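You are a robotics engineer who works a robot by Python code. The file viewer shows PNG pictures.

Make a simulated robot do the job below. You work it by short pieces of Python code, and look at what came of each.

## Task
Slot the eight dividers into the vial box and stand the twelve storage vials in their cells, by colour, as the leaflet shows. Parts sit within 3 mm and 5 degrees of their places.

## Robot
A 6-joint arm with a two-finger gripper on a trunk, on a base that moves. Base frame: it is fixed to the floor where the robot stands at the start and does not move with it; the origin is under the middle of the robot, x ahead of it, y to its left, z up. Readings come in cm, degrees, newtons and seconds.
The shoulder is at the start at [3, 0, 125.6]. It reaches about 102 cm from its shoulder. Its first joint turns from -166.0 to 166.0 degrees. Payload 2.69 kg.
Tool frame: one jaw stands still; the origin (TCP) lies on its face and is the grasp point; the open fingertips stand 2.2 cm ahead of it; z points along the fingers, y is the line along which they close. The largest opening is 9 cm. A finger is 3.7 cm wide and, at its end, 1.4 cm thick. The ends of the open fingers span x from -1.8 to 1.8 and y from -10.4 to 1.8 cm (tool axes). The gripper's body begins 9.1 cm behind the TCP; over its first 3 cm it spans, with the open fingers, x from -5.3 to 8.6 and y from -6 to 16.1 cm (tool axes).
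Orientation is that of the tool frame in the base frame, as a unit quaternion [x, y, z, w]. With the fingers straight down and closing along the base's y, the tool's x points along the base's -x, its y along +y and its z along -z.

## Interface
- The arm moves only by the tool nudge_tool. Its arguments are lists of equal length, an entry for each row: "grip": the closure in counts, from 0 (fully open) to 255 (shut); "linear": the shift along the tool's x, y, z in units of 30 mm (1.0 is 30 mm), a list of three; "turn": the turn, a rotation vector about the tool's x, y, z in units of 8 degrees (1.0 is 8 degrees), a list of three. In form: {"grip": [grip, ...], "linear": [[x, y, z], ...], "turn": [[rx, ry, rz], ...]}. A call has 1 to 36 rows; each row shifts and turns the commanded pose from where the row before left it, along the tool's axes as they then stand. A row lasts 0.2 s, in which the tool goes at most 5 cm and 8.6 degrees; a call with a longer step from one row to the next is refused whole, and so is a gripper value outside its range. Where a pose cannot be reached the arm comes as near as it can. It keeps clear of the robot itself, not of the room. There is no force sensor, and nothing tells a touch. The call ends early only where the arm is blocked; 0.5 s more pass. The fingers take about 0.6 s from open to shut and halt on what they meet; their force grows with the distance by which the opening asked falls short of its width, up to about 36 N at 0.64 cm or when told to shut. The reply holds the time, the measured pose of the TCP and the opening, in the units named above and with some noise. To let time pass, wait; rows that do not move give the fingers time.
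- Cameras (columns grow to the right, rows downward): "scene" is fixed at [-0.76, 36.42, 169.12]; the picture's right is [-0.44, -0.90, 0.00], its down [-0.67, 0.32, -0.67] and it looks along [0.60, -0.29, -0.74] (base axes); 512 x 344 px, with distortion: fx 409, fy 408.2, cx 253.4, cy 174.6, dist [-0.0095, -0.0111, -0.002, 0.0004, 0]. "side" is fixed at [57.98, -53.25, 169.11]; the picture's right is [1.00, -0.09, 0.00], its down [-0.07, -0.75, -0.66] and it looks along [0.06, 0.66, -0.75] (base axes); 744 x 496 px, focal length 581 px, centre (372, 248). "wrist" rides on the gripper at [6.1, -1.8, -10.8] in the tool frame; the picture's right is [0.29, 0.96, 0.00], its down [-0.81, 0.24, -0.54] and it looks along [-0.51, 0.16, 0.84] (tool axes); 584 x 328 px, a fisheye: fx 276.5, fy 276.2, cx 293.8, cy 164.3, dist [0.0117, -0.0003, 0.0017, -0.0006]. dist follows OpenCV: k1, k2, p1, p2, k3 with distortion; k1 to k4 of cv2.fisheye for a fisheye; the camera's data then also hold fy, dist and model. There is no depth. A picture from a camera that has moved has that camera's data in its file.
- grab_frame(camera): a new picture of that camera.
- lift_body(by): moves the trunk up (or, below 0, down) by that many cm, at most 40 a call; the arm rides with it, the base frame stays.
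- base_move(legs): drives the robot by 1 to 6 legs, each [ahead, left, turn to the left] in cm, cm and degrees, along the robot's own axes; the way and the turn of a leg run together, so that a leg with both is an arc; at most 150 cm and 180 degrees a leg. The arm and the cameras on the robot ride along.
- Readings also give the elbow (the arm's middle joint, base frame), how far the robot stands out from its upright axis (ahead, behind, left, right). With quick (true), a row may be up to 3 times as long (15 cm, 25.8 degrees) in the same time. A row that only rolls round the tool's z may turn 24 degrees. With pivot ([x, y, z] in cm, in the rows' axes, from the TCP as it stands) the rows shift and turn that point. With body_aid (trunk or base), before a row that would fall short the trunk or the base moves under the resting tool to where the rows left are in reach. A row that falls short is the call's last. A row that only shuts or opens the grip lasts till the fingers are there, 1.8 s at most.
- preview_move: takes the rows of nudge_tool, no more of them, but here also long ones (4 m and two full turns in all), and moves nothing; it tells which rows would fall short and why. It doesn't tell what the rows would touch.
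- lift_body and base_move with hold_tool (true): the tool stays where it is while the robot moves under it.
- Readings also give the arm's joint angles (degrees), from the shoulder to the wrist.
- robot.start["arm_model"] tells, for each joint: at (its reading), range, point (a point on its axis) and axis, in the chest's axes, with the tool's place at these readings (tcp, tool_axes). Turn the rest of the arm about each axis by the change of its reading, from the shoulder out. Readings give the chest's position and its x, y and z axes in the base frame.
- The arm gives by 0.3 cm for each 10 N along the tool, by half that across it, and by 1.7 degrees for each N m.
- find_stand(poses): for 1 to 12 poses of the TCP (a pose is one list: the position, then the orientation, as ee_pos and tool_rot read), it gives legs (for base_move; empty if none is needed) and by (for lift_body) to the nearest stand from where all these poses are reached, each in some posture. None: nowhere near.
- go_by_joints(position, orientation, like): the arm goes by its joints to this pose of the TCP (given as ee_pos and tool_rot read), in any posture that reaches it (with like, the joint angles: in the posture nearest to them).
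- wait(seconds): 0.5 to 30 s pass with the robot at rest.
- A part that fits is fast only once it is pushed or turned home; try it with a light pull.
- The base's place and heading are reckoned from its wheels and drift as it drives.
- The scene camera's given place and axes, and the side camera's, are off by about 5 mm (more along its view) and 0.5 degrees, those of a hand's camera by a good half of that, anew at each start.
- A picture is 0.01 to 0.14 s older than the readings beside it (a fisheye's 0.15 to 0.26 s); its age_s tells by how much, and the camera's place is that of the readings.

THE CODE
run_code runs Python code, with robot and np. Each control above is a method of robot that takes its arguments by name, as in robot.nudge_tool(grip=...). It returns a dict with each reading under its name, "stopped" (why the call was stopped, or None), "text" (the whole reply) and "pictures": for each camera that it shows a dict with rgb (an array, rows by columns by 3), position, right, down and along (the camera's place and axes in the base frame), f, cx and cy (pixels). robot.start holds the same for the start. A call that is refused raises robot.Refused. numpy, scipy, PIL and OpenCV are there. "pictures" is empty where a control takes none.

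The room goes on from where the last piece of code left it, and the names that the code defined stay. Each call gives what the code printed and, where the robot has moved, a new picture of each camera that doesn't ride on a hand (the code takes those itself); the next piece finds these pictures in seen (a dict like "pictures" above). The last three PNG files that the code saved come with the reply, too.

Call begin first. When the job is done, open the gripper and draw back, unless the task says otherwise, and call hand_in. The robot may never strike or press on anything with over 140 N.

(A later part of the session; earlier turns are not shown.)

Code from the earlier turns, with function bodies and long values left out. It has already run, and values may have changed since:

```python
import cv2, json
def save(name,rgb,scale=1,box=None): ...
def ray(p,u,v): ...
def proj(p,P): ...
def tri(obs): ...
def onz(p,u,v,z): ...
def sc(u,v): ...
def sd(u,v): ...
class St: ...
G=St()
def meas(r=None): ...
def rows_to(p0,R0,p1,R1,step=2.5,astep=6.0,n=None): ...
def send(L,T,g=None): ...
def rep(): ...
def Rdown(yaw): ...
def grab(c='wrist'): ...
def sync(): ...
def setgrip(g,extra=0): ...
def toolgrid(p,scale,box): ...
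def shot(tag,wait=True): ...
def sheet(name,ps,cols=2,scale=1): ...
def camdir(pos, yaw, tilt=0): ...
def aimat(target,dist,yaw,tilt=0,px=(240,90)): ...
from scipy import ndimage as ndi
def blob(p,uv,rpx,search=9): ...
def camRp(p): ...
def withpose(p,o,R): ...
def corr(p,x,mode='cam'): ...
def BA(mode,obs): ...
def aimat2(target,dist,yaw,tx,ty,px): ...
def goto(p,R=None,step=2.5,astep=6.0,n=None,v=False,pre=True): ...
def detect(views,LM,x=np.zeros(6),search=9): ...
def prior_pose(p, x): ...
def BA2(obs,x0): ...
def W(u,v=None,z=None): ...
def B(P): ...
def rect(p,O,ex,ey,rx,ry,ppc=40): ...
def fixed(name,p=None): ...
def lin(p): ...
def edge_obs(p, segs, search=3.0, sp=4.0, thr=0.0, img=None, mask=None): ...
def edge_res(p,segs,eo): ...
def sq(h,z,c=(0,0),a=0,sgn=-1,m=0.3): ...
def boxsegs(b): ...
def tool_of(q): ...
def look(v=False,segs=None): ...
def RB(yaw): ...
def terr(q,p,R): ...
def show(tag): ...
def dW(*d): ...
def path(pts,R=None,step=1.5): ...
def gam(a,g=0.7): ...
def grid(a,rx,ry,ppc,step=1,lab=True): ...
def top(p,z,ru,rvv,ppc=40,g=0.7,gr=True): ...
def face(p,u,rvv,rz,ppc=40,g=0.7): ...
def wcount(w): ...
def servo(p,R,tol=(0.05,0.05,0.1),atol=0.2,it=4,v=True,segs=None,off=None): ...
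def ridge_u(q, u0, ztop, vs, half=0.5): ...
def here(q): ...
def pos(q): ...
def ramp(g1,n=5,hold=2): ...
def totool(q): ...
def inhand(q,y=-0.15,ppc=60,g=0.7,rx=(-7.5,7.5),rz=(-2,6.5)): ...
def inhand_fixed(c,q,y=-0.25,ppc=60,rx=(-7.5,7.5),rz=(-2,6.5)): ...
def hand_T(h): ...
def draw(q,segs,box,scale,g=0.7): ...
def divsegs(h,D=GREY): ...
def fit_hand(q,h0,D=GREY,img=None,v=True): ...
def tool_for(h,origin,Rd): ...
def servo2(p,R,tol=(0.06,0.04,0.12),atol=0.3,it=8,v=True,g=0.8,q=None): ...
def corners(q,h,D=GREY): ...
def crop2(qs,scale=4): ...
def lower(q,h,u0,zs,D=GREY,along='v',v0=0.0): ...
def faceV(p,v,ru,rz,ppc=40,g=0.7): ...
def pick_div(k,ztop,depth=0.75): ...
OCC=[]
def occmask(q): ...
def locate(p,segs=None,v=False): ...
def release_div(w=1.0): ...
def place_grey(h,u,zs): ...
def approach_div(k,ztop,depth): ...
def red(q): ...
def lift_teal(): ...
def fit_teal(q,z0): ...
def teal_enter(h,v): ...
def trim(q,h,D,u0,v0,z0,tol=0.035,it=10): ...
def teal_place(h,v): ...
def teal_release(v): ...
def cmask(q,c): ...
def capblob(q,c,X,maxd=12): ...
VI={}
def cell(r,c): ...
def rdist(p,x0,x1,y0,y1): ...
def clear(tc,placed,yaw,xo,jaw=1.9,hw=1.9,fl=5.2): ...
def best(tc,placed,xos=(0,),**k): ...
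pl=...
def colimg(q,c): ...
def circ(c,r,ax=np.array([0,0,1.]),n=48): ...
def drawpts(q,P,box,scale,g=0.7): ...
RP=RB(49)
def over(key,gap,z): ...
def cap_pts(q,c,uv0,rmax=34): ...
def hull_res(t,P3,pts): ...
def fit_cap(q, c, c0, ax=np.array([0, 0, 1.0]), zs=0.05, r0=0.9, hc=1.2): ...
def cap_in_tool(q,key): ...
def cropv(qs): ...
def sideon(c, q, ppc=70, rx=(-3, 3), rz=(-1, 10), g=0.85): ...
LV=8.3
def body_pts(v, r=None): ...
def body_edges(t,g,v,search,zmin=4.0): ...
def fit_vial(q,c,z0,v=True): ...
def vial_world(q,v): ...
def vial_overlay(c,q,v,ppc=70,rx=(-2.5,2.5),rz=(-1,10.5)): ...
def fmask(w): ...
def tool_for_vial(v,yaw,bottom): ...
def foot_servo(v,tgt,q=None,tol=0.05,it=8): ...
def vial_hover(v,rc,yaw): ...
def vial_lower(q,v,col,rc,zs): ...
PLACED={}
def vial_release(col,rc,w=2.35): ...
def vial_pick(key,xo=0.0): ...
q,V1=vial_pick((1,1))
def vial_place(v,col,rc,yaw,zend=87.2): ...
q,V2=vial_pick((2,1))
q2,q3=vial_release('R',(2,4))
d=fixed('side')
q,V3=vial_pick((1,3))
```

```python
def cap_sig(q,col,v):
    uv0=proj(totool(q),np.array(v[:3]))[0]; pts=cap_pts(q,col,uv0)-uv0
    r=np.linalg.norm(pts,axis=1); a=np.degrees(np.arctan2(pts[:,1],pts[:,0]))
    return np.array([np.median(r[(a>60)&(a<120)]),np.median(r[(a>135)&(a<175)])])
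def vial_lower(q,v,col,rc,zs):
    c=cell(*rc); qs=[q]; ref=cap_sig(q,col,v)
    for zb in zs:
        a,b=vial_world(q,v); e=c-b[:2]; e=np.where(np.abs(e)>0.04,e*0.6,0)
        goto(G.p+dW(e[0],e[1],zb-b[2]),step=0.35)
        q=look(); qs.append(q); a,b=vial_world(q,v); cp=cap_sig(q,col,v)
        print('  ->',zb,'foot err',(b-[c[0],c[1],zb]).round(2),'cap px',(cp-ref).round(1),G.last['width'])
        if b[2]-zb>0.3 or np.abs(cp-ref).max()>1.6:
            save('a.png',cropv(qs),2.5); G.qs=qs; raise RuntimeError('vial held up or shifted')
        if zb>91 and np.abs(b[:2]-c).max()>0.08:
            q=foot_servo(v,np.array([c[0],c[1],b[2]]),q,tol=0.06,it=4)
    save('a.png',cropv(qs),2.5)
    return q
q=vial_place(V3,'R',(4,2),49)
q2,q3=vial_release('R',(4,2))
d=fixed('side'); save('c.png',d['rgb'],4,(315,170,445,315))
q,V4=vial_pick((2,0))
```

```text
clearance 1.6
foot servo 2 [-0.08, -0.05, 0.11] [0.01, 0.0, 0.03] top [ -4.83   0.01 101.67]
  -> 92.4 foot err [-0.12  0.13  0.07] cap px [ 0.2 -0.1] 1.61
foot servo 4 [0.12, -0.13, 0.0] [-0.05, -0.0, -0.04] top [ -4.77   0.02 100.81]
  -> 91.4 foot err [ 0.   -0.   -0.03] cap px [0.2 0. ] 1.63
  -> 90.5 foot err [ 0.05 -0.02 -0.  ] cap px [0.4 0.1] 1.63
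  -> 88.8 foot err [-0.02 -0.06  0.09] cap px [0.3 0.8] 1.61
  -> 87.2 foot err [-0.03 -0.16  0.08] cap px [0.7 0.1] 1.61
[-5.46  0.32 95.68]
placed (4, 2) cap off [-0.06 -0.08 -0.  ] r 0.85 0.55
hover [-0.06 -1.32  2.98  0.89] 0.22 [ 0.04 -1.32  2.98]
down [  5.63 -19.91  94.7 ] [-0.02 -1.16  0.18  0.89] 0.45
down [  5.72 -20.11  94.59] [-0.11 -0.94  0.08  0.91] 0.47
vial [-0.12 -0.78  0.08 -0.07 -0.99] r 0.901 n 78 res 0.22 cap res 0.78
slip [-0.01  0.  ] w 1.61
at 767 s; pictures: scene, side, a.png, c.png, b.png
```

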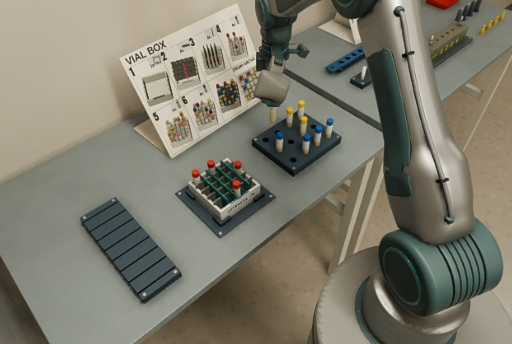

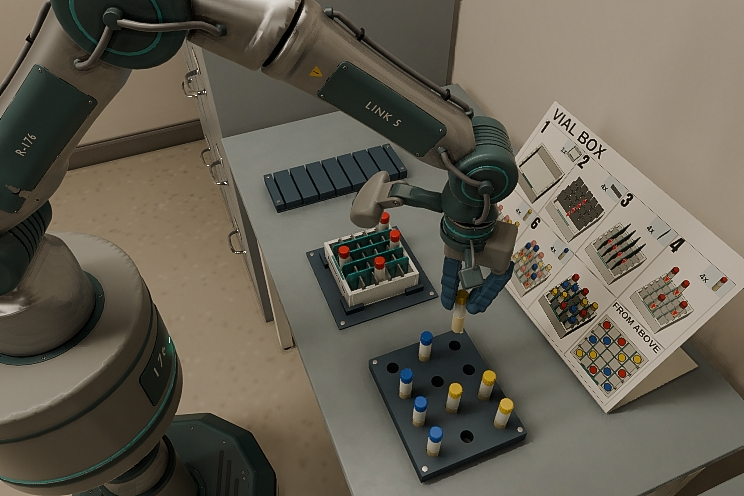

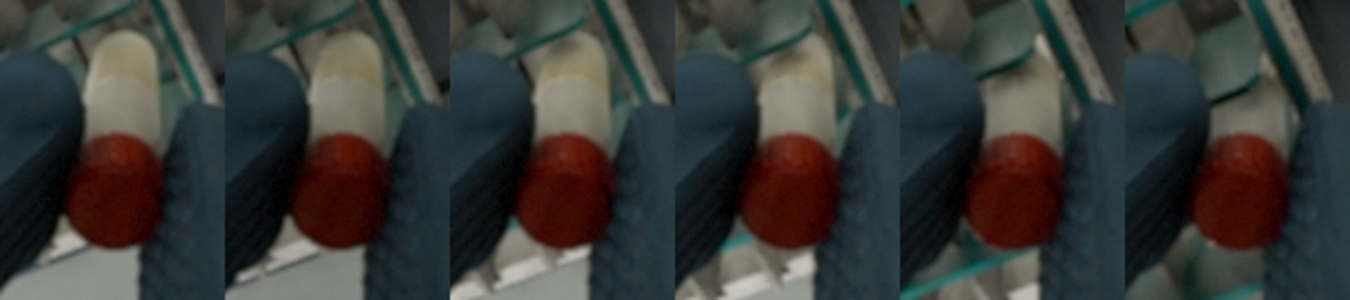

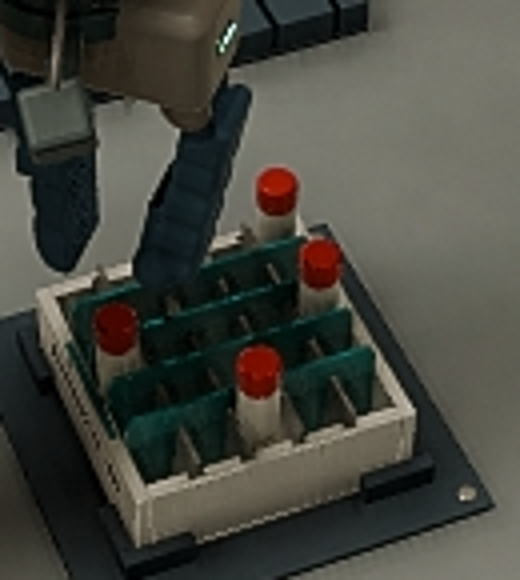

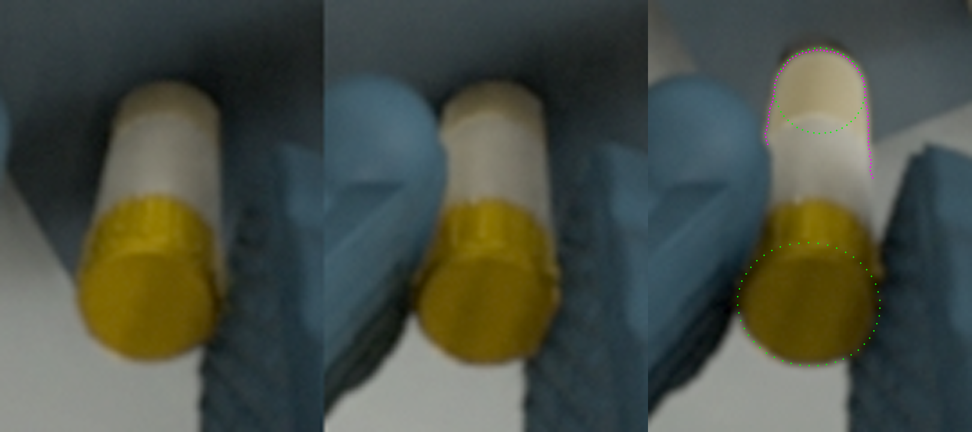

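```python
assert clear((1,3),list(PLACED),45,-0.1)>0.4
q=vial_place(V4,'Y',(1,3),45)
save('d.png',fixed('side')['rgb'],4,(315,170,445,315))
q2,q3=vial_release('Y',(1,3))
d=fixed('side'); save('c.png',d['rgb'],4,(315,170,445,315))
q,V5=vial_pick((1,2))
```

```text
clearance 0.74
foot servo 6 [0.16, 0.11, -0.05] [0.01, 0.04, 0.05] top [  2.42  -2.41 101.65]
  -> 92.4 foot err [ 0.01 -0.05 -0.04] cap px [0.2 2.3] 1.61
Traceback (most recent call last):
  File "code66", line 3, in <module>
    q=vial_place(V4,'Y',(1,3),45)
  File "code63", line 8, in vial_place
    q=vial_lower(q,v,col,rc,zs); print(pos(q))
  File "code65", line 14, in vial_lower
    save('a.png',cropv(qs),2.5); G.qs=qs; raise RuntimeError('vial held up or shifted')
                                          ^^^^^^^^^^^^^^^^^^^^^^^^^^^^^^^^^^^^^^^^^^^^^
RuntimeError: vial held up or shifted
at 778 s; pictures: scene, side, a.png
```

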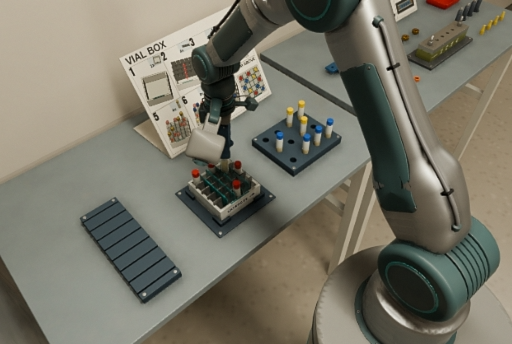

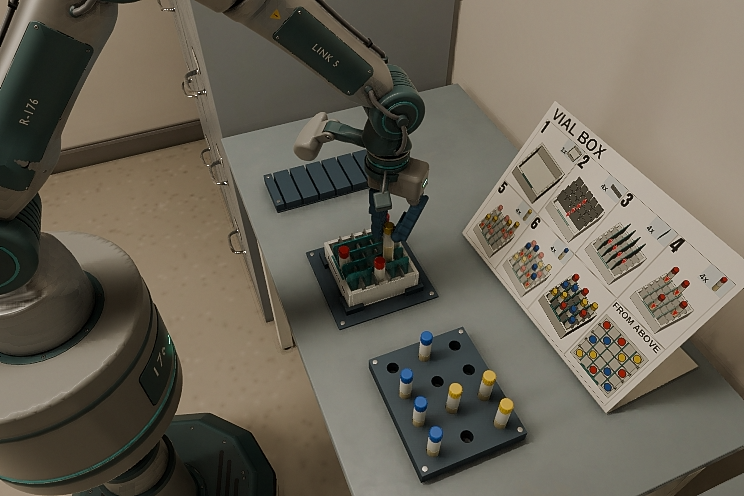

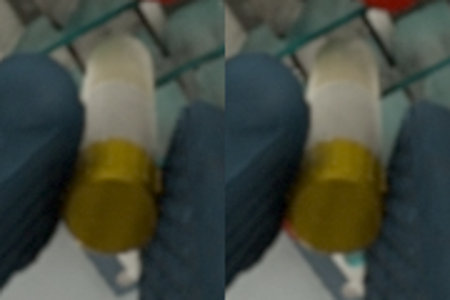

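```python
def colimg(q,c):
    a=(q['rgb'].astype(np.float32)+6); s_=a.sum(2)
    if c=='R': return np.clip((a[...,0]-a[...,1])/s_,0,1)+0.02
    if c=='Y': return np.clip((np.minimum(a[...,0],a[...,1])-a[...,2])/s_,0,1)+0.02
    return np.clip((a[...,2]-a[...,0])/s_,0,1)+0.02
print([cap_sig(x,'Y',V4).round(1) for x in G.qs])
q=vial_lower(G.qs[-1],V4,'Y',(1,3),[91.4,90.5,88.8,87.2]); print(pos(q))
save('d.png',fixed('side')['rgb'],4,(315,170,445,315))
q2,q3=vial_release('Y',(1,3))
d=fixed('side'); save('c.png',d['rgb'],4,(315,170,445,315))
q,V5=vial_pick((1,2))
```

```text
[array([16. , 17.7]), array([16.1, 18.8])]
  -> 91.4 foot err [0.04 0.1  0.02] cap px [-0.   0.4] 1.61
foot servo 2 [-0.04, -0.1, 0.0] [-0.04, 0.01, 0.02] top [ 2.47 -2.37 99.7 ]
  -> 90.5 foot err [ 0.   -0.03 -0.04] cap px [1.3 0.6] 1.61
  -> 88.8 foot err [-0.17 -0.09  0.08] cap px [ 0.6 -0.5] 1.61
  -> 87.2 foot err [ 0.16 -0.05  0.07] cap px [ 1.4 -0.6] 1.61
[ 1.95 -1.94 95.67]
placed (1, 3) cap off [0.07 0.15 0.  ] r 0.9 0.7
hover [-0.12 -1.39  2.98  0.9 ] 0.35 [-0.1  -1.35  2.98]
down [  0.24 -29.31  94.56] [ 0.17 -1.26  0.05  0.91] 0.55
down [  0.43 -29.77  94.49] [ 0.03 -0.83 -0.02  0.92] 0.5
vial [-0.04 -0.77 -0.02  0.01 -0.92] r 0.904 n 80 res 0.19 cap res 0.64
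slip [-0.    0.01] w 1.63
at 808 s; pictures: scene, side, d.png, c.png, b.png
```

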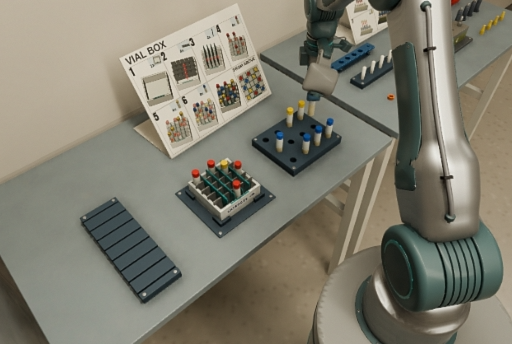

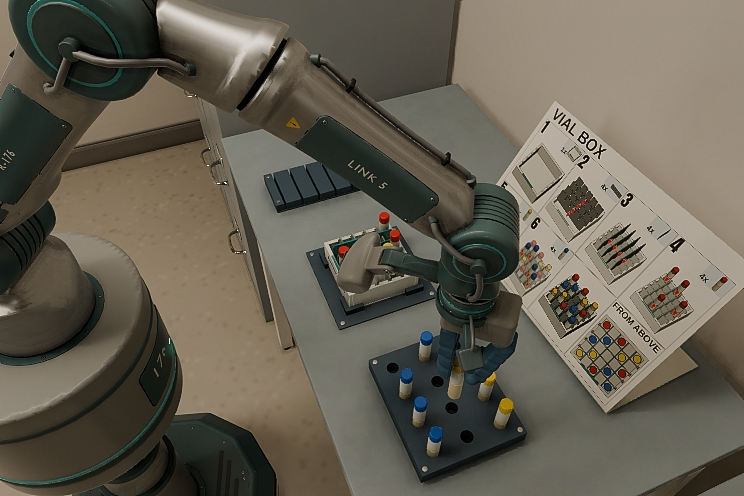

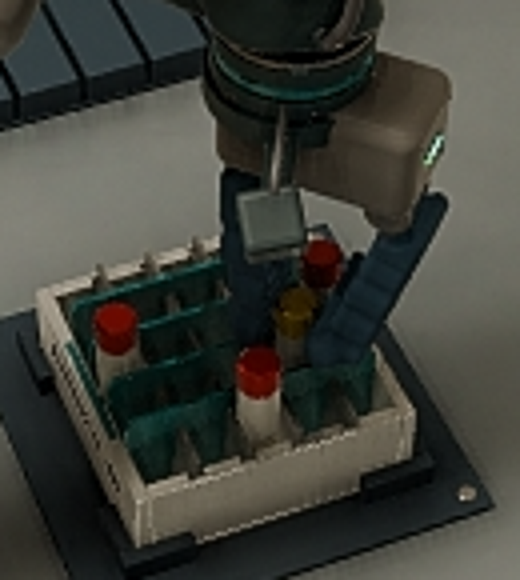

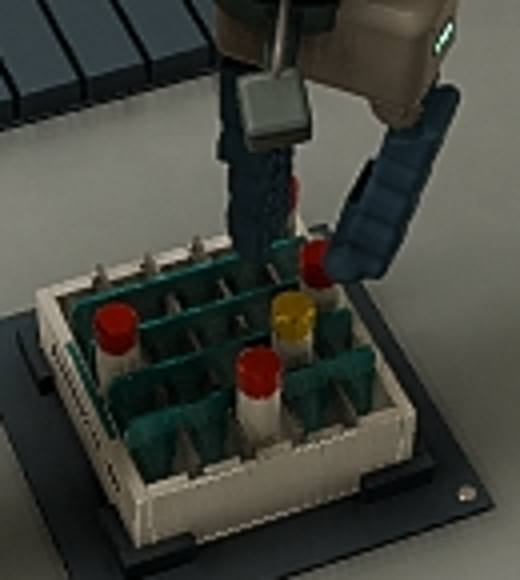

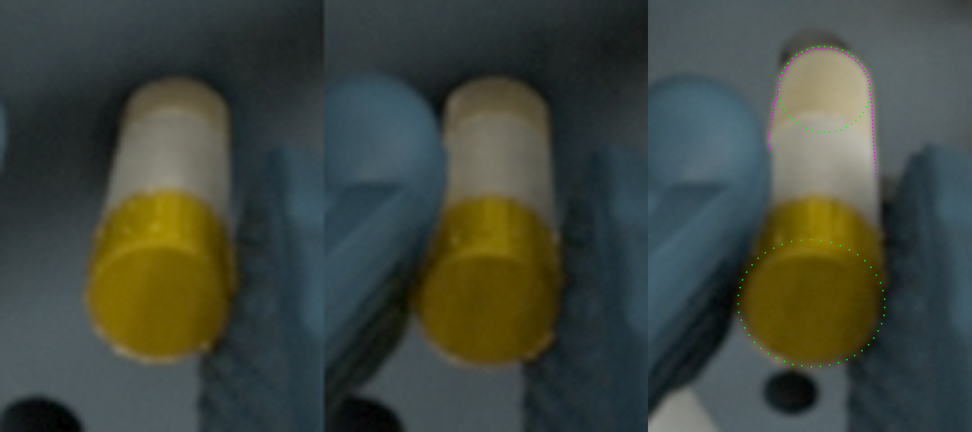

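```python
def do_place(v,col,rc,yaw):
    assert clear(rc,list(PLACED),yaw,v[0])>0.35
    q=vial_place(v,col,rc,yaw,zend=max(87.2,95.55-LV-v[2]))
    i1=fixed('side')['rgb'][170:315,315:445]
    vial_release(col,rc)
    save('c.png',np.hstack([i1,fixed('side')['rgb'][170:315,315:445]]),4)
do_place(V5,'Y',(3,1),45)
q,V6=vial_pick((2,2))
```

```text
clearance 0.81
foot servo 5 [-0.09, 0.2, 0.13] [0.01, 0.05, -0.09] top [ -2.4    2.34 101.79]
  -> 92.4 foot err [0.02 0.   0.06] cap px [-0.   0.2] 1.63
  -> 91.4 foot err [ 0.   -0.03 -0.12] cap px [-0.   0.3] 1.63
  -> 90.5 foot err [ 0.04 -0.    0.08] cap px [-0.  0.] 1.63
  -> 88.8 foot err [ 0.03 -0.09 -0.  ] cap px [0.2 0.7] 1.63
  -> 87.26887025222508 foot err [ 0.02 -0.01  0.01] cap px [0.2 0.7] 1.63
[-2.95  2.89 95.58]
placed (3, 1) cap off [-0.01  0.11  0.  ] r 0.88 0.73
hover [-0.08 -1.34  2.93  0.9 ] 0.29 [ 0.04 -1.32  2.93]
down [  5.55 -29.33  94.71] [ 0.07 -1.43  0.19  0.9 ] 0.64
down [  5.84 -29.71  94.58] [-0.06 -0.85  0.07  0.91] 0.43
vial [-0.09 -0.77  0.07 -0.06 -0.92] r 0.901 n 79 res 0.23 cap res 0.7
slip [0.01 0.01] w 1.62
at 854 s; pictures: scene, side, a.png, c.png, b.png
```

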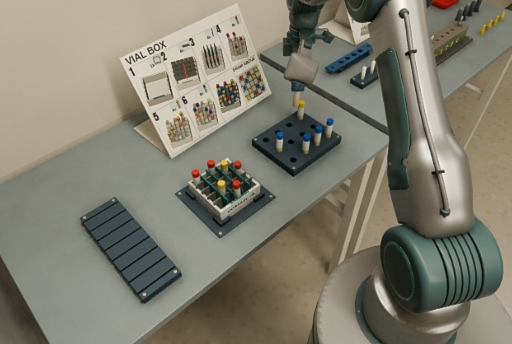

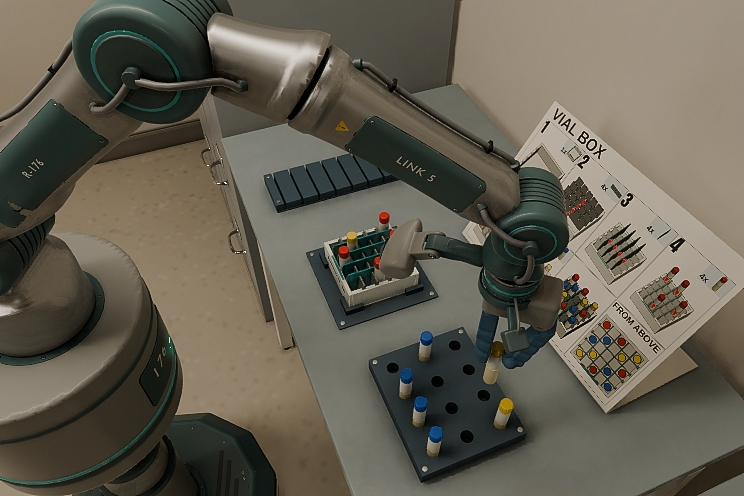

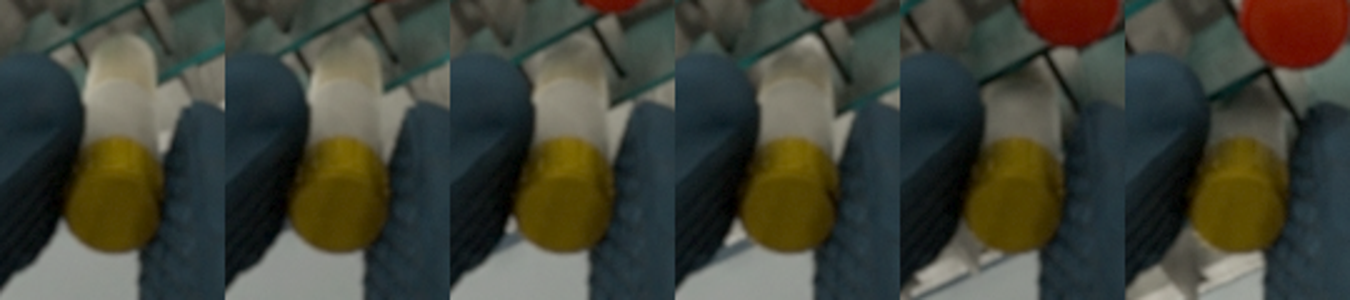

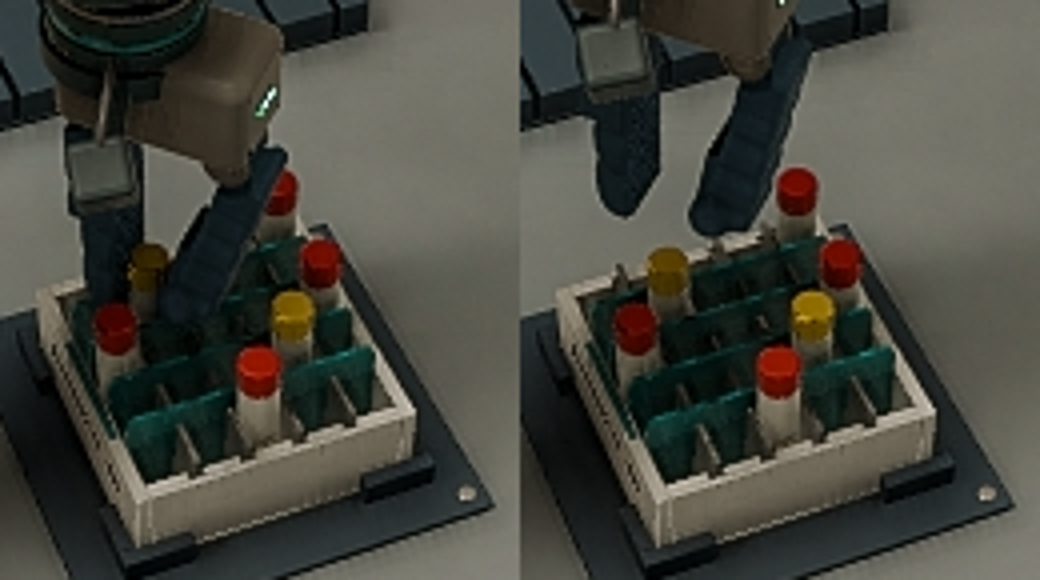

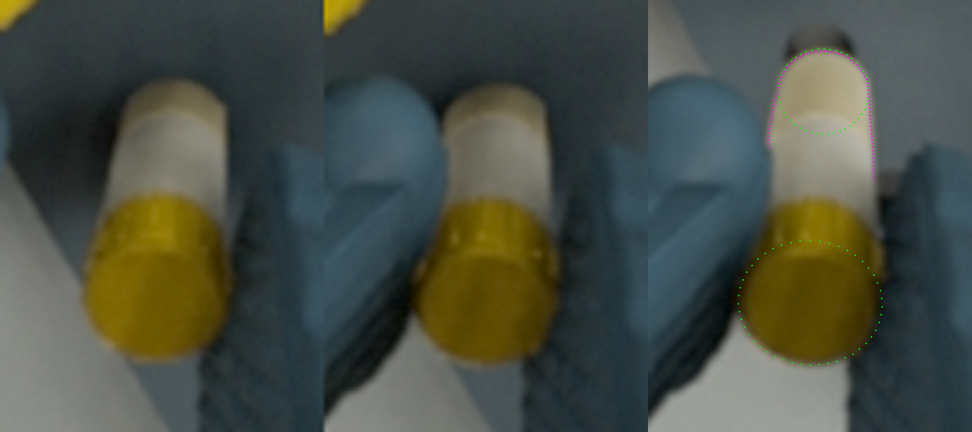

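```python
do_place(V6,'Y',(0,4),-45)
q,V7=vial_pick((2,3))
```

```text
clearance 0.48
foot servo 2 [0.14, 0.13, -0.01] [-0.0, -0.04, 0.08] top [  4.81  -4.77 101.62]
  -> 92.4 foot err [ 0.05 -0.04  0.01] cap px [0.  0.2] 1.62
  -> 91.4 foot err [0.01 0.   0.02] cap px [0.  0.4] 1.62
  -> 90.5 foot err [-0.11 -0.05  0.06] cap px [0.  0.2] 1.62
  -> 88.8 foot err [ 0.08 -0.   -0.13] cap px [0.2 0.3] 1.62
  -> 87.2 foot err [ 0.04  0.09 -0.04] cap px [0.4 0.7] 1.62
[ 5.33 -4.1  95.55]
placed (0, 4) cap off [0.13 0.06 0.  ] r 0.88 0.37
hover [-0.07 -1.42  2.92  0.9 ] 0.5 [ 0.01 -1.32  2.92]
down [  5.67 -34.2   94.52] [ 0.04 -1.23  0.01  0.91] 0.65
down [  5.86 -34.28  94.57] [ 0.1  -0.98  0.06  0.92] 0.46
down [  5.98 -34.46  94.48] [ 0.09 -0.82 -0.03  0.92] 0.55
vial [ 0.03 -0.77 -0.03  0.12 -0.92] r 0.903 n 81 res 0.2 cap res 0.64
slip [0.01 0.02] w 1.63
at 895 s; pictures: scene, side, a.png, c.png, b.png
```

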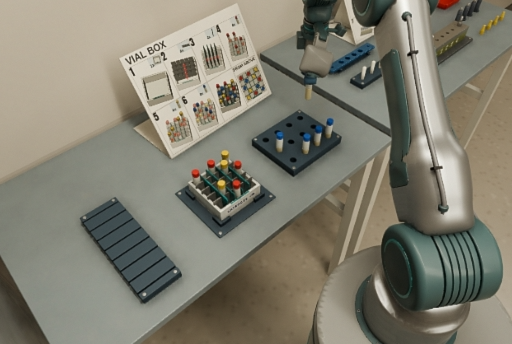

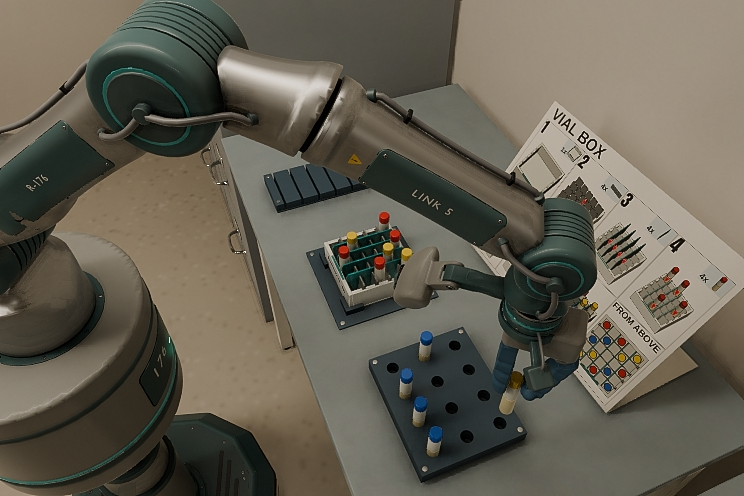

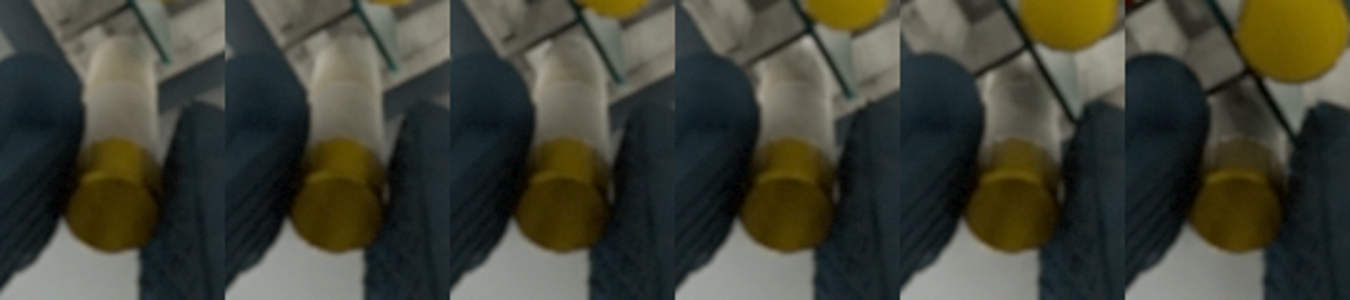

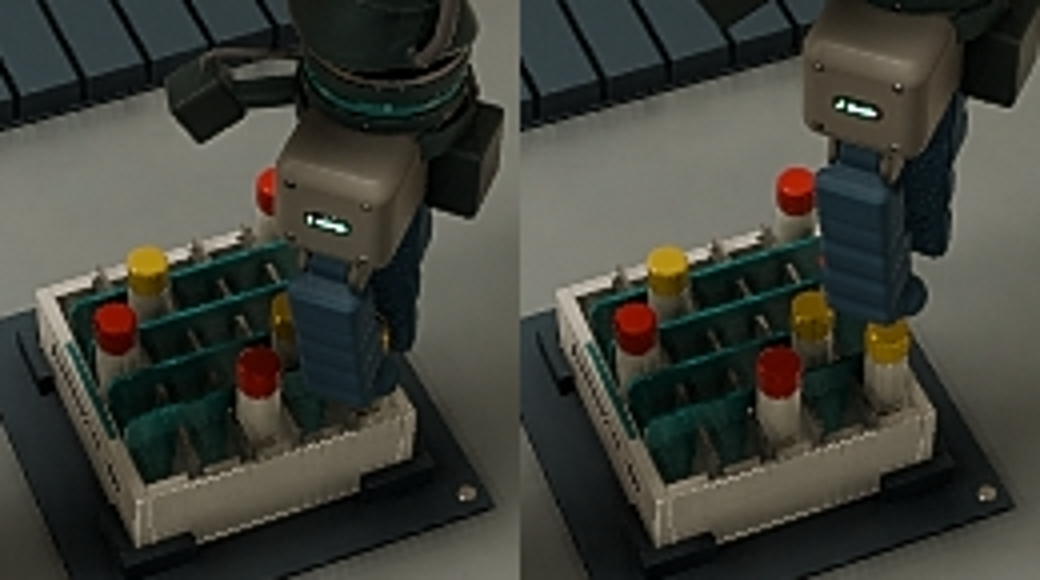

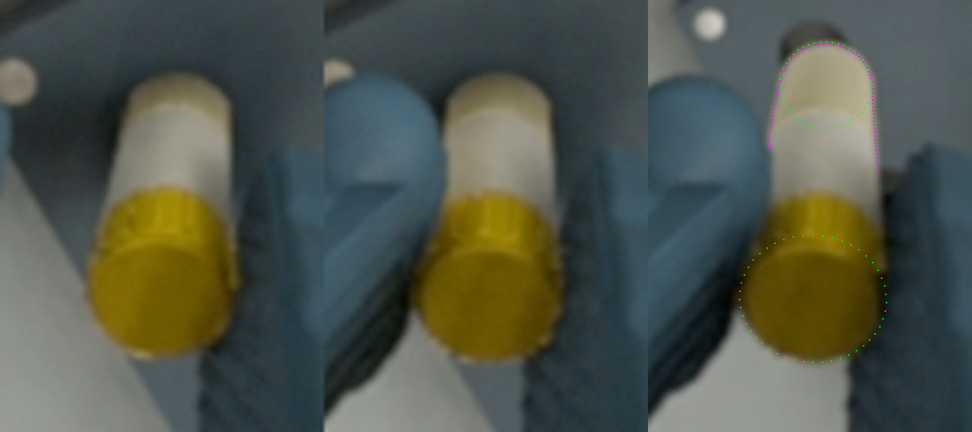

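```python
do_place(V7,'Y',(4,0),-48)
pl=list(PLACED)
for first,second in [((2,0),(1,1)),((1,1),(2,0))]:
    for tc,pp in [(first,pl),(second,pl+[first])]:
        o=sorted(((round(clear(tc,pp,y,x),2),y,x) for y in range(-160,161,5) for x in (-0.6,-0.3,0,0.3,0.6)),reverse=True)
        print(tc,len(pp),o[:5],'| centred',[a for a in o if a[2]==0][:3])
for tc,pp in [((3,3),pl),((4,4),pl+[(3,3)])]:
    print(tc,sorted(((round(clear(tc,pp,y,0),2),y) for y in range(-160,161,5)),reverse=True)[:6])
```

```text
clearance 0.66
foot servo 2 [-0.1, 0.04, 0.13] [0.01, 0.0, -0.0] top [ -4.84   4.83 101.7 ]
  -> 92.4 foot err [-0.02 -0.06  0.05] cap px [ 0.3 -0.2] 1.63
  -> 91.4 foot err [ 0.   -0.05  0.16] cap px [1.5 4.2] 1.63
Traceback (most recent call last):
  File "code70", line 2, in <module>
    do_place(V7,'Y',(4,0),-48)
    ~~~~~~~~^^^^^^^^^^^^^^^^^^
  File "code68", line 4, in do_place
    q=vial_place(v,col,rc,yaw,zend=max(87.2,95.55-LV-v[2]))
  File "code63", line 8, in vial_place
    q=vial_lower(q,v,col,rc,zs); print(pos(q))
  File "code65", line 14, in vial_lower
    save('a.png',cropv(qs),2.5); G.qs=qs; raise RuntimeError('vial held up or shifted')
                                          ^^^^^^^^^^^^^^^^^^^^^^^^^^^^^^^^^^^^^^^^^^^^^
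RuntimeError: vial held up or shifted
at 909 s; pictures: scene, side, a.png
```

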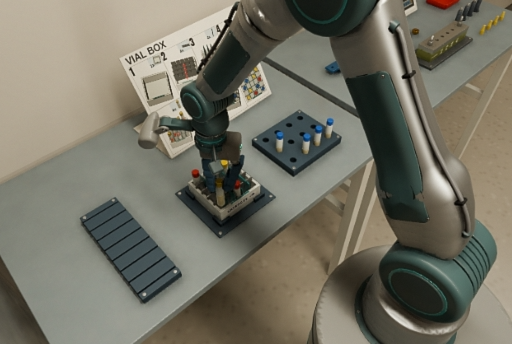

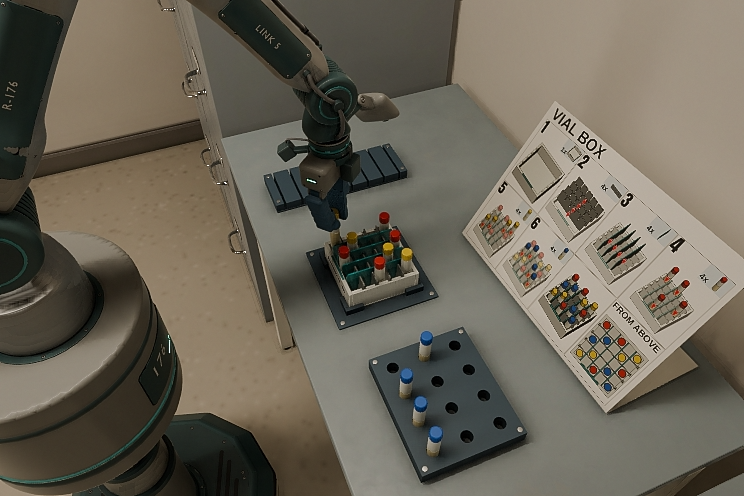

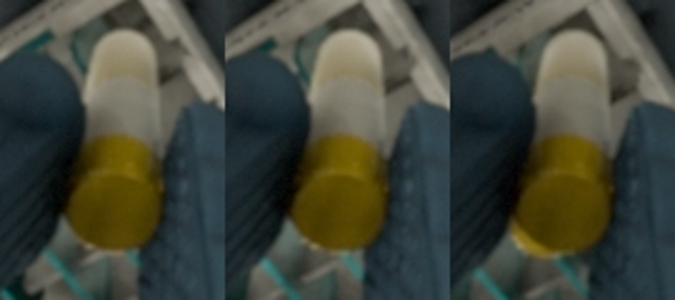

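```python
def cap_sig(q,col,v):
    uv0=proj(totool(q),np.array(v[:3]))[0]; pts=cap_pts(q,col,uv0)-uv0
    r=np.linalg.norm(pts,axis=1); a=np.degrees(np.arctan2(pts[:,1],pts[:,0]))
    # cap/label border along the vial's middle
    ch={'R':1,'Y':2,'B':0}[col]; g=q['rgb'][...,ch].astype(np.float32)
    ys=np.arange(-36,-16,0.25); pr=sum(ndi.map_coordinates(g,[uv0[1]+ys,np.full_like(ys,uv0[0]+1+dx)],order=1) for dx in range(-3,4))
    k=np.argmin(ndi.gaussian_filter1d(pr,3,order=1))
    return np.array([np.median(r[(a>65)&(a<110)]),ys[k]])
def vial_lower(q,v,col,rc,zs):
    c=cell(*rc); qs=[q]; ref=cap_sig(q,col,v)
    for zb in zs:
        a,b=vial_world(q,v); e=c-b[:2]; e=np.where(np.abs(e)>0.04,e*0.6,0)
        goto(G.p+dW(e[0],e[1],zb-b[2]),step=0.35)
        q=look(); qs.append(q); a,b=vial_world(q,v); cp=cap_sig(q,col,v)
        print('  ->',round(zb,2),'foot err',(b-[c[0],c[1],zb]).round(2),'cap px',(cp-ref).round(1),G.last['width'])
        if b[2]-zb>0.3 or np.abs(cp-ref).min()>1.2:
            save('a.png',cropv(qs),2.5); G.qs=qs; raise RuntimeError('vial held up or shifted')
        if zb>91 and np.abs(b[:2]-c).max()>0.08:
            q=foot_servo(v,np.array([c[0],c[1],b[2]]),q,tol=0.06,it=4)
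    save('a.png',cropv(qs),2.5)
    return q
print([cap_sig(x,'Y',V7).round(1) for x in G.qs])
q=vial_lower(G.qs[-1],V7,'Y',(4,0),[90.5,88.8,87.28]); print(pos(q))
i1=fixed('side')['rgb'][170:315,315:445]
vial_release('Y',(4,0))
save('c.png',np.hstack([i1,fixed('side')['rgb'][170:315,315:445]]),4)
pl=list(PLACED)
for first,second in [((2,0),(1,1)),((1,1),(2,0))]:
    for tc,pp in [(first,pl),(second,pl+[first])]:
        o=sorted(((float(round(clear(tc,pp,y,x),2)),y,x) for y in range(-160,161,5) for x in (-0.6,-0.3,0,0.3,0.6)),reverse=True)
        print(tc,len(pp),o[:5],'| centred',[a for a in o if a[2]==0][:3])
for tc,pp in [((3,3),pl),((4,4),pl+[(3,3)])]:
    print(tc,sorted(((float(round(clear(tc,pp,y,0),2)),y) for y in range(-160,161,5)),reverse=True)[:6])
```

```text
[array([ 16.6, -29.8]), array([ 16.8, -30. ]), array([ 18. , -29.8])]
  -> 90.5 foot err [-0.04 -0.01 -0.11] cap px [9.1 0. ] 1.63
  -> 88.8 foot err [0.01 0.08 0.19] cap px [-0.6 -0.2] 1.63
  -> 87.28 foot err [-0.09  0.05 -0.13] cap px [ 0.7 -0.2] 1.63
[-4.33  5.37 95.43]
placed (4, 0) cap off [0.08 0.07 0.  ] r 0.91 0.46
(2, 0) 8 [(0.92, 25, 0.6), (0.92, -155, -0.6), (0.83, 20, 0.6), (0.83, -160, -0.6), (0.8, 35, 0.3)] | centred [(0.67, 40, 0), (0.67, -140, 0), (0.56, 45, 0)]
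(1, 1) 9 [(-0.38, -45, 0.6), (-0.38, -45, 0.3), (-0.38, -45, 0), (-0.38, -45, -0.3), (-0.38, -45, -0.6)] | centred [(-0.38, -45, 0), (-0.39, -40, 0), (-0.39, -50, 0)]
(1, 1) 8 [(-0.38, -45, 0.6), (-0.38, -45, 0.3), (-0.38, -45, 0), (-0.38, -45, -0.3), (-0.38, -45, -0.6)] | centred [(-0.38, -45, 0), (-0.39, -40, 0), (-0.39, -50, 0)]
(2, 0) 9 [(-0.38, 90, 0.6), (-0.38, 90, 0.3), (-0.38, -90, -0.3), (-0.38, -90, -0.6), (-0.39, 135, 0.6)] | centred [(-0.39, 135, 0), (-0.39, -135, 0), (-0.4, 140, 0)]
(3, 3) [(0.64, -45), (0.54, 135), (0.5, -40), (0.5, -50), (0.44, -30), (0.44, -60)]
(4, 4) [(0.56, 45), (0.56, -135), (0.51, 40), (0.51, -130), (0.46, 30), (0.46, -120)]
at 919 s; pictures: scene, side, a.png, c.png
```

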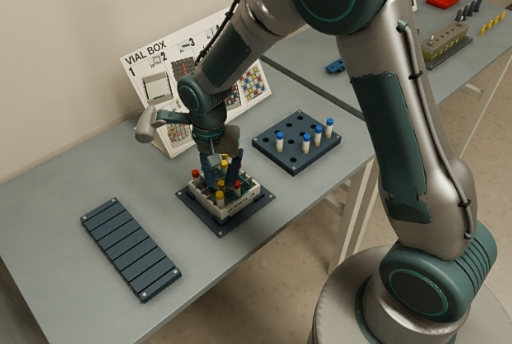

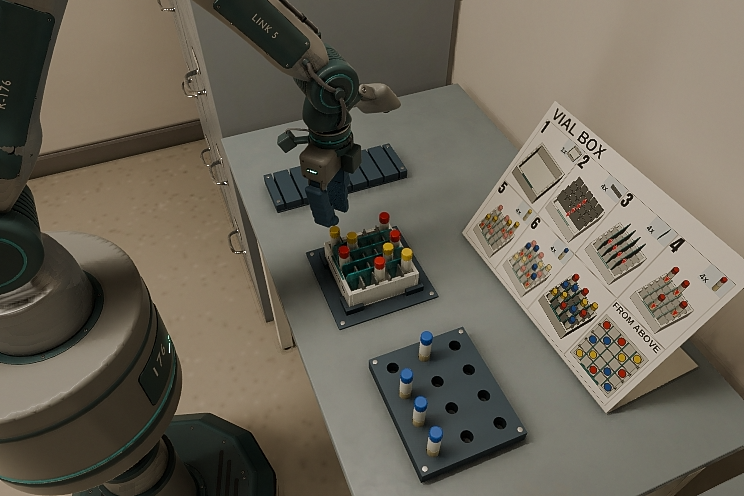

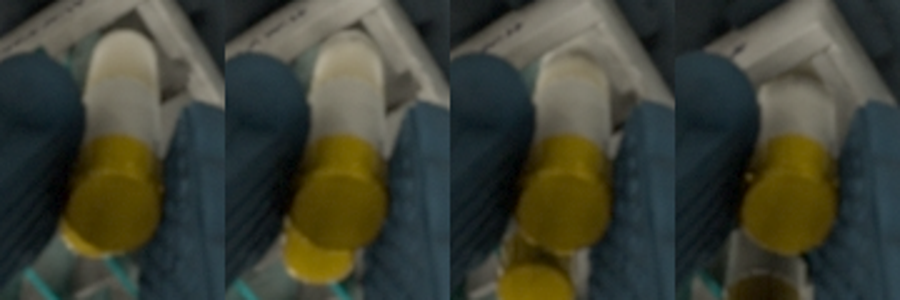

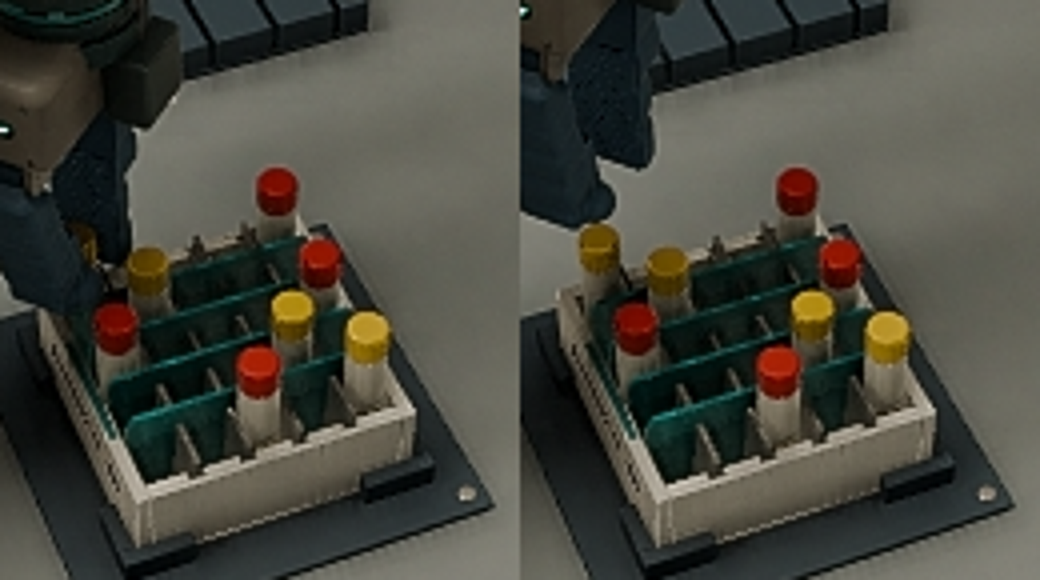

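```python
q,V8=vial_pick((1,0))
save('c.png',np.hstack([vial_overlay(fixed('side'),q,V8,50),vial_overlay(fixed('scene'),q,V8,50)]))
```

```text
hover [-0.07 -1.27  2.88  0.87] 0.35 [ 0.   -1.3   2.88]
down [ -0.05 -19.87  94.56] [-0.1  -1.35  0.06  0.88] 0.55
down [  0.44 -20.13  94.66] [ 0.   -0.84  0.17  0.89] 0.47
vial [-0.08 -0.75  0.17 -0.02 -0.9 ] r 0.903 n 78 res 0.32 cap res 0.89
slip [-0.    0.02] w 1.62
at 936 s; pictures: scene, side, b.png, c.png
```

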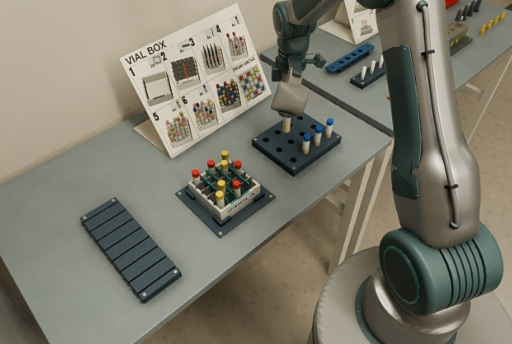

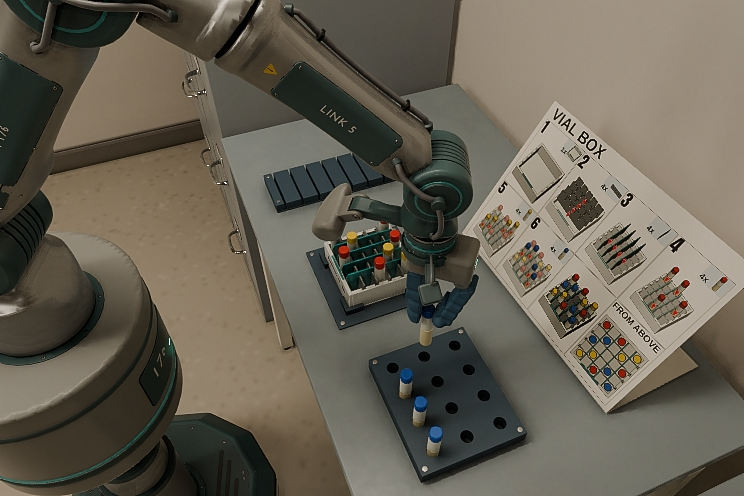

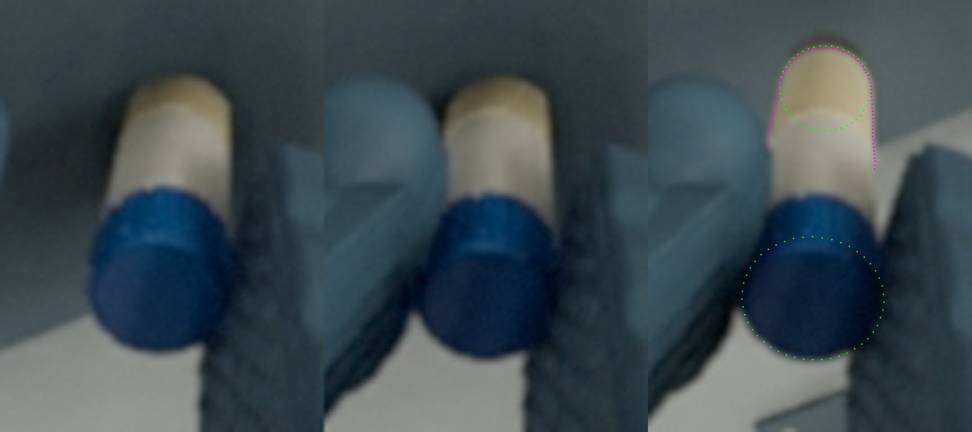

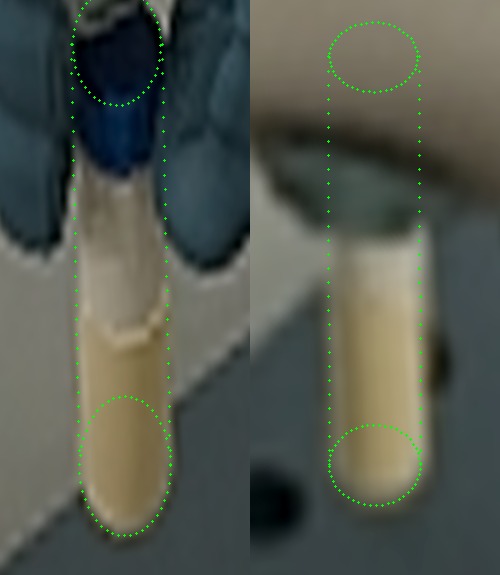

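```python
do_place(V8,'B',(2,0),41)
q,V9=vial_pick((0,1))
```

```text
clearance 0.66
foot servo 2 [0.05, -0.13, 0.08] [-0.0, 0.02, 0.02] top [ -0.04   4.81 101.68]
  -> 92.4 foot err [ 0.1  -0.07  0.11] cap px [-0.  0.] 1.62
foot servo 3 [-0.1, 0.07, 0.0] [-0.03, -0.05, -0.07] top [ -0.01   4.88 100.89]
  -> 91.4 foot err [-0.09 -0.05 -0.12] cap px [-0.1  0.2] 1.62
foot servo 3 [0.09, 0.05, 0.0] [-0.03, -0.04, 0.0] top [-0.01  4.86 99.58]
  -> 90.5 foot err [ 0.04  0.07 -0.04] cap px [-0.   0.2] 1.62
  -> 88.8 foot err [ 0.   -0.02  0.01] cap px [0.1 0.2] 1.62
  -> 87.2 foot err [-0.05 -0.04  0.07] cap px [0.2 0.2] 1.62
[-0.65  5.31 95.75]
placed (2, 0) cap off [-0.14  0.2   0.  ] r 0.8 0.61
hover [ 0.05 -1.39  2.94  0.88] 0.46 [ 0.04 -1.33  2.93]
down [ -5.63 -24.72  94.46] [-0.13 -1.44 -0.04  0.91] 0.54
down [ -5.17 -24.94  94.56] [ 0.   -0.9   0.06  0.9 ] 0.69
vial [ 0.01 -0.78  0.07  0.11 -0.94] r 0.903 n 81 res 0.24 cap res 0.74
slip [ 0.02 -0.02] w 1.65
at 979 s; pictures: scene, side, a.png, c.png, b.png
```

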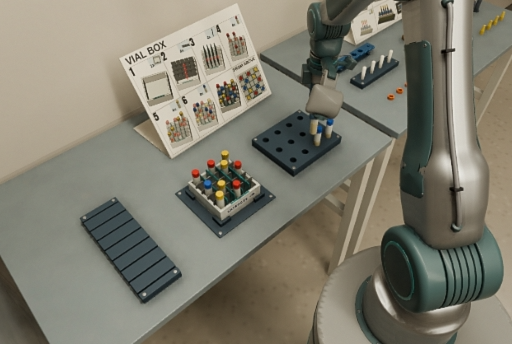

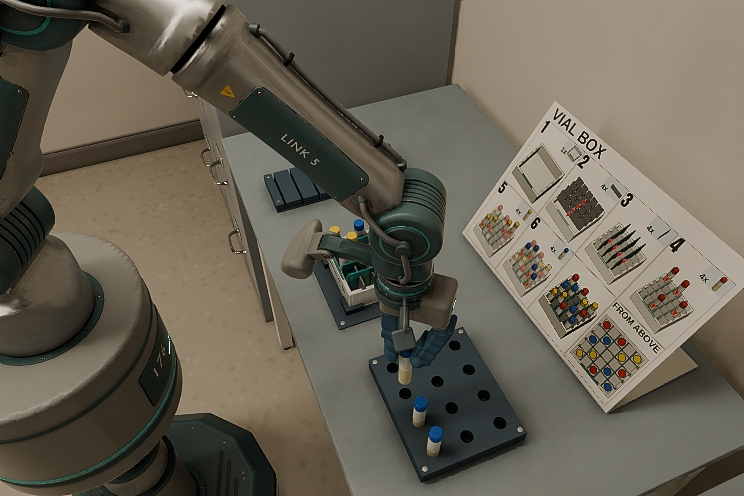

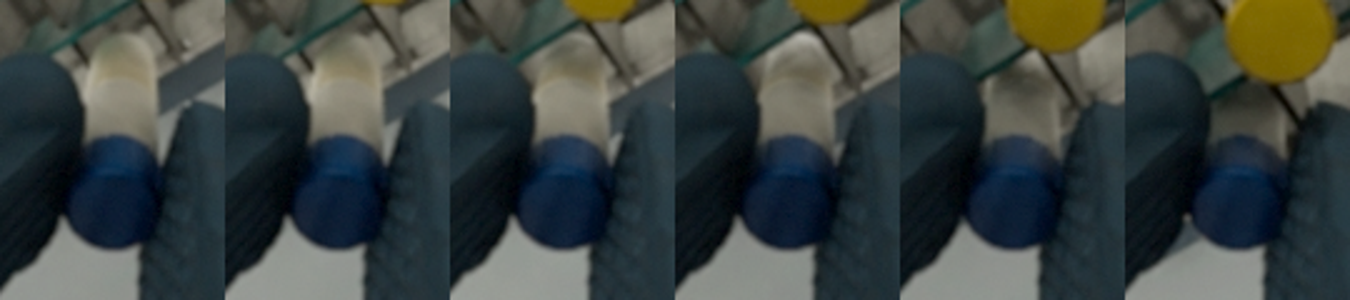

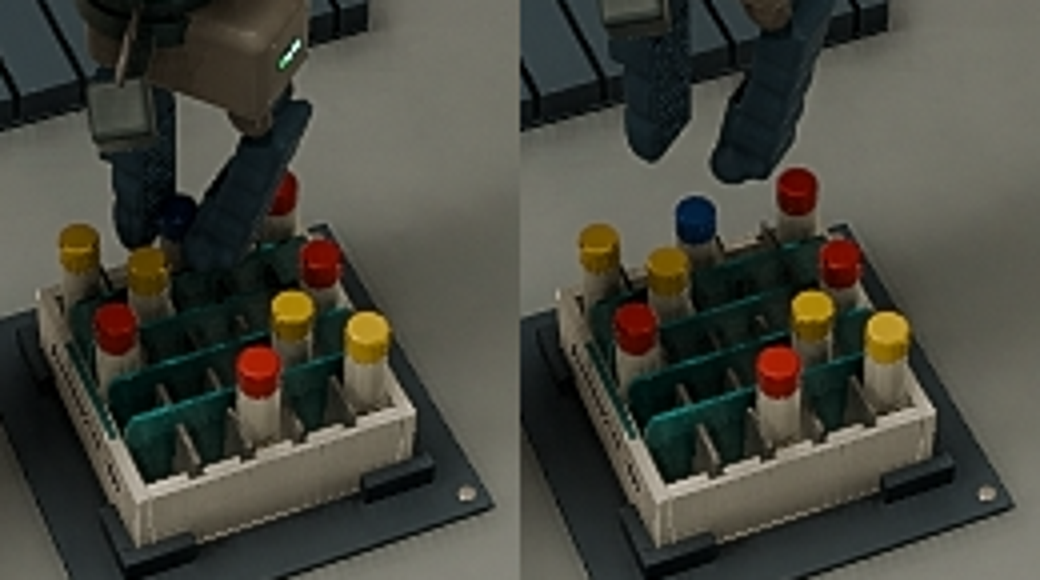

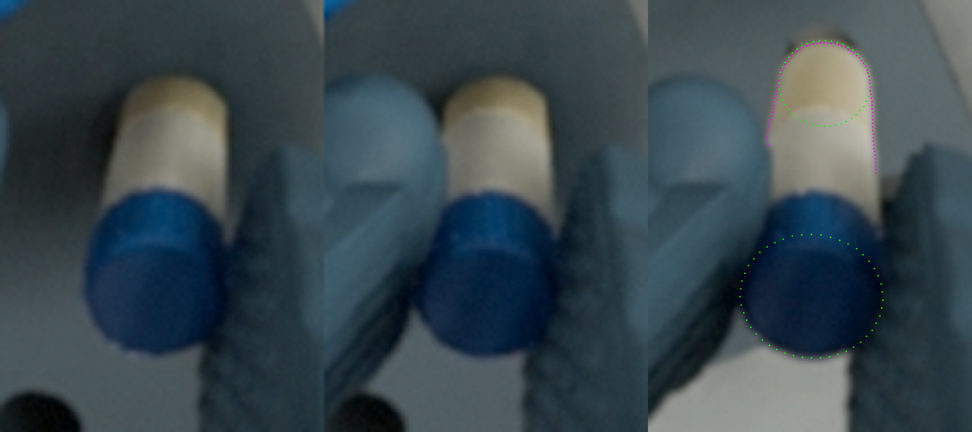

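```python
do_place(V9,'B',(3,3),-45)
q,V10=vial_pick((0,2))
```

```text
clearance 0.59
foot servo 2 [-0.11, 0.1, 0.14] [-0.01, 0.02, -0.01] top [ -2.39  -2.43 101.71]
  -> 92.4 foot err [ 0.06 -0.04 -0.11] cap px [-0.5  0. ] 1.65
  -> 91.4 foot err [-0.1  -0.03  0.03] cap px [-0.7  0.2] 1.65
foot servo 2 [0.1, 0.03, 0.0] [-0.02, -0.03, -0.09] top [-2.39 -2.37 99.82]
  -> 90.5 foot err [-0.06  0.08  0.03] cap px [-0.8  0.2] 1.65
  -> 88.8 foot err [-0.03 -0.02 -0.03] cap px [-0.8  0.5] 1.65
  -> 87.2 foot err [ 0.06 -0.01  0.08] cap px [0.1 0.5] 1.65
[-1.8  -1.87 95.66]
placed (3, 3) cap off [ 0.29 -0.08  0.01] r 0.8 0.73
hover [-0.05 -1.42  2.82  0.88] 0.3 [-0.07 -1.31  2.82]
down [ -5.49 -29.48  94.73] [-0.07 -1.34  0.23  0.91] 0.53
down [ -4.95 -29.67  94.5 ] [ 0.15 -0.82  0.    0.92] 0.73
vial [ 0.06 -0.76  0.01  0.16 -0.9 ] r 0.903 n 82 res 0.29 cap res 0.97
slip [-0.   -0.01] w 1.65
at 1022 s; pictures: scene, side, a.png, c.png, b.png
```

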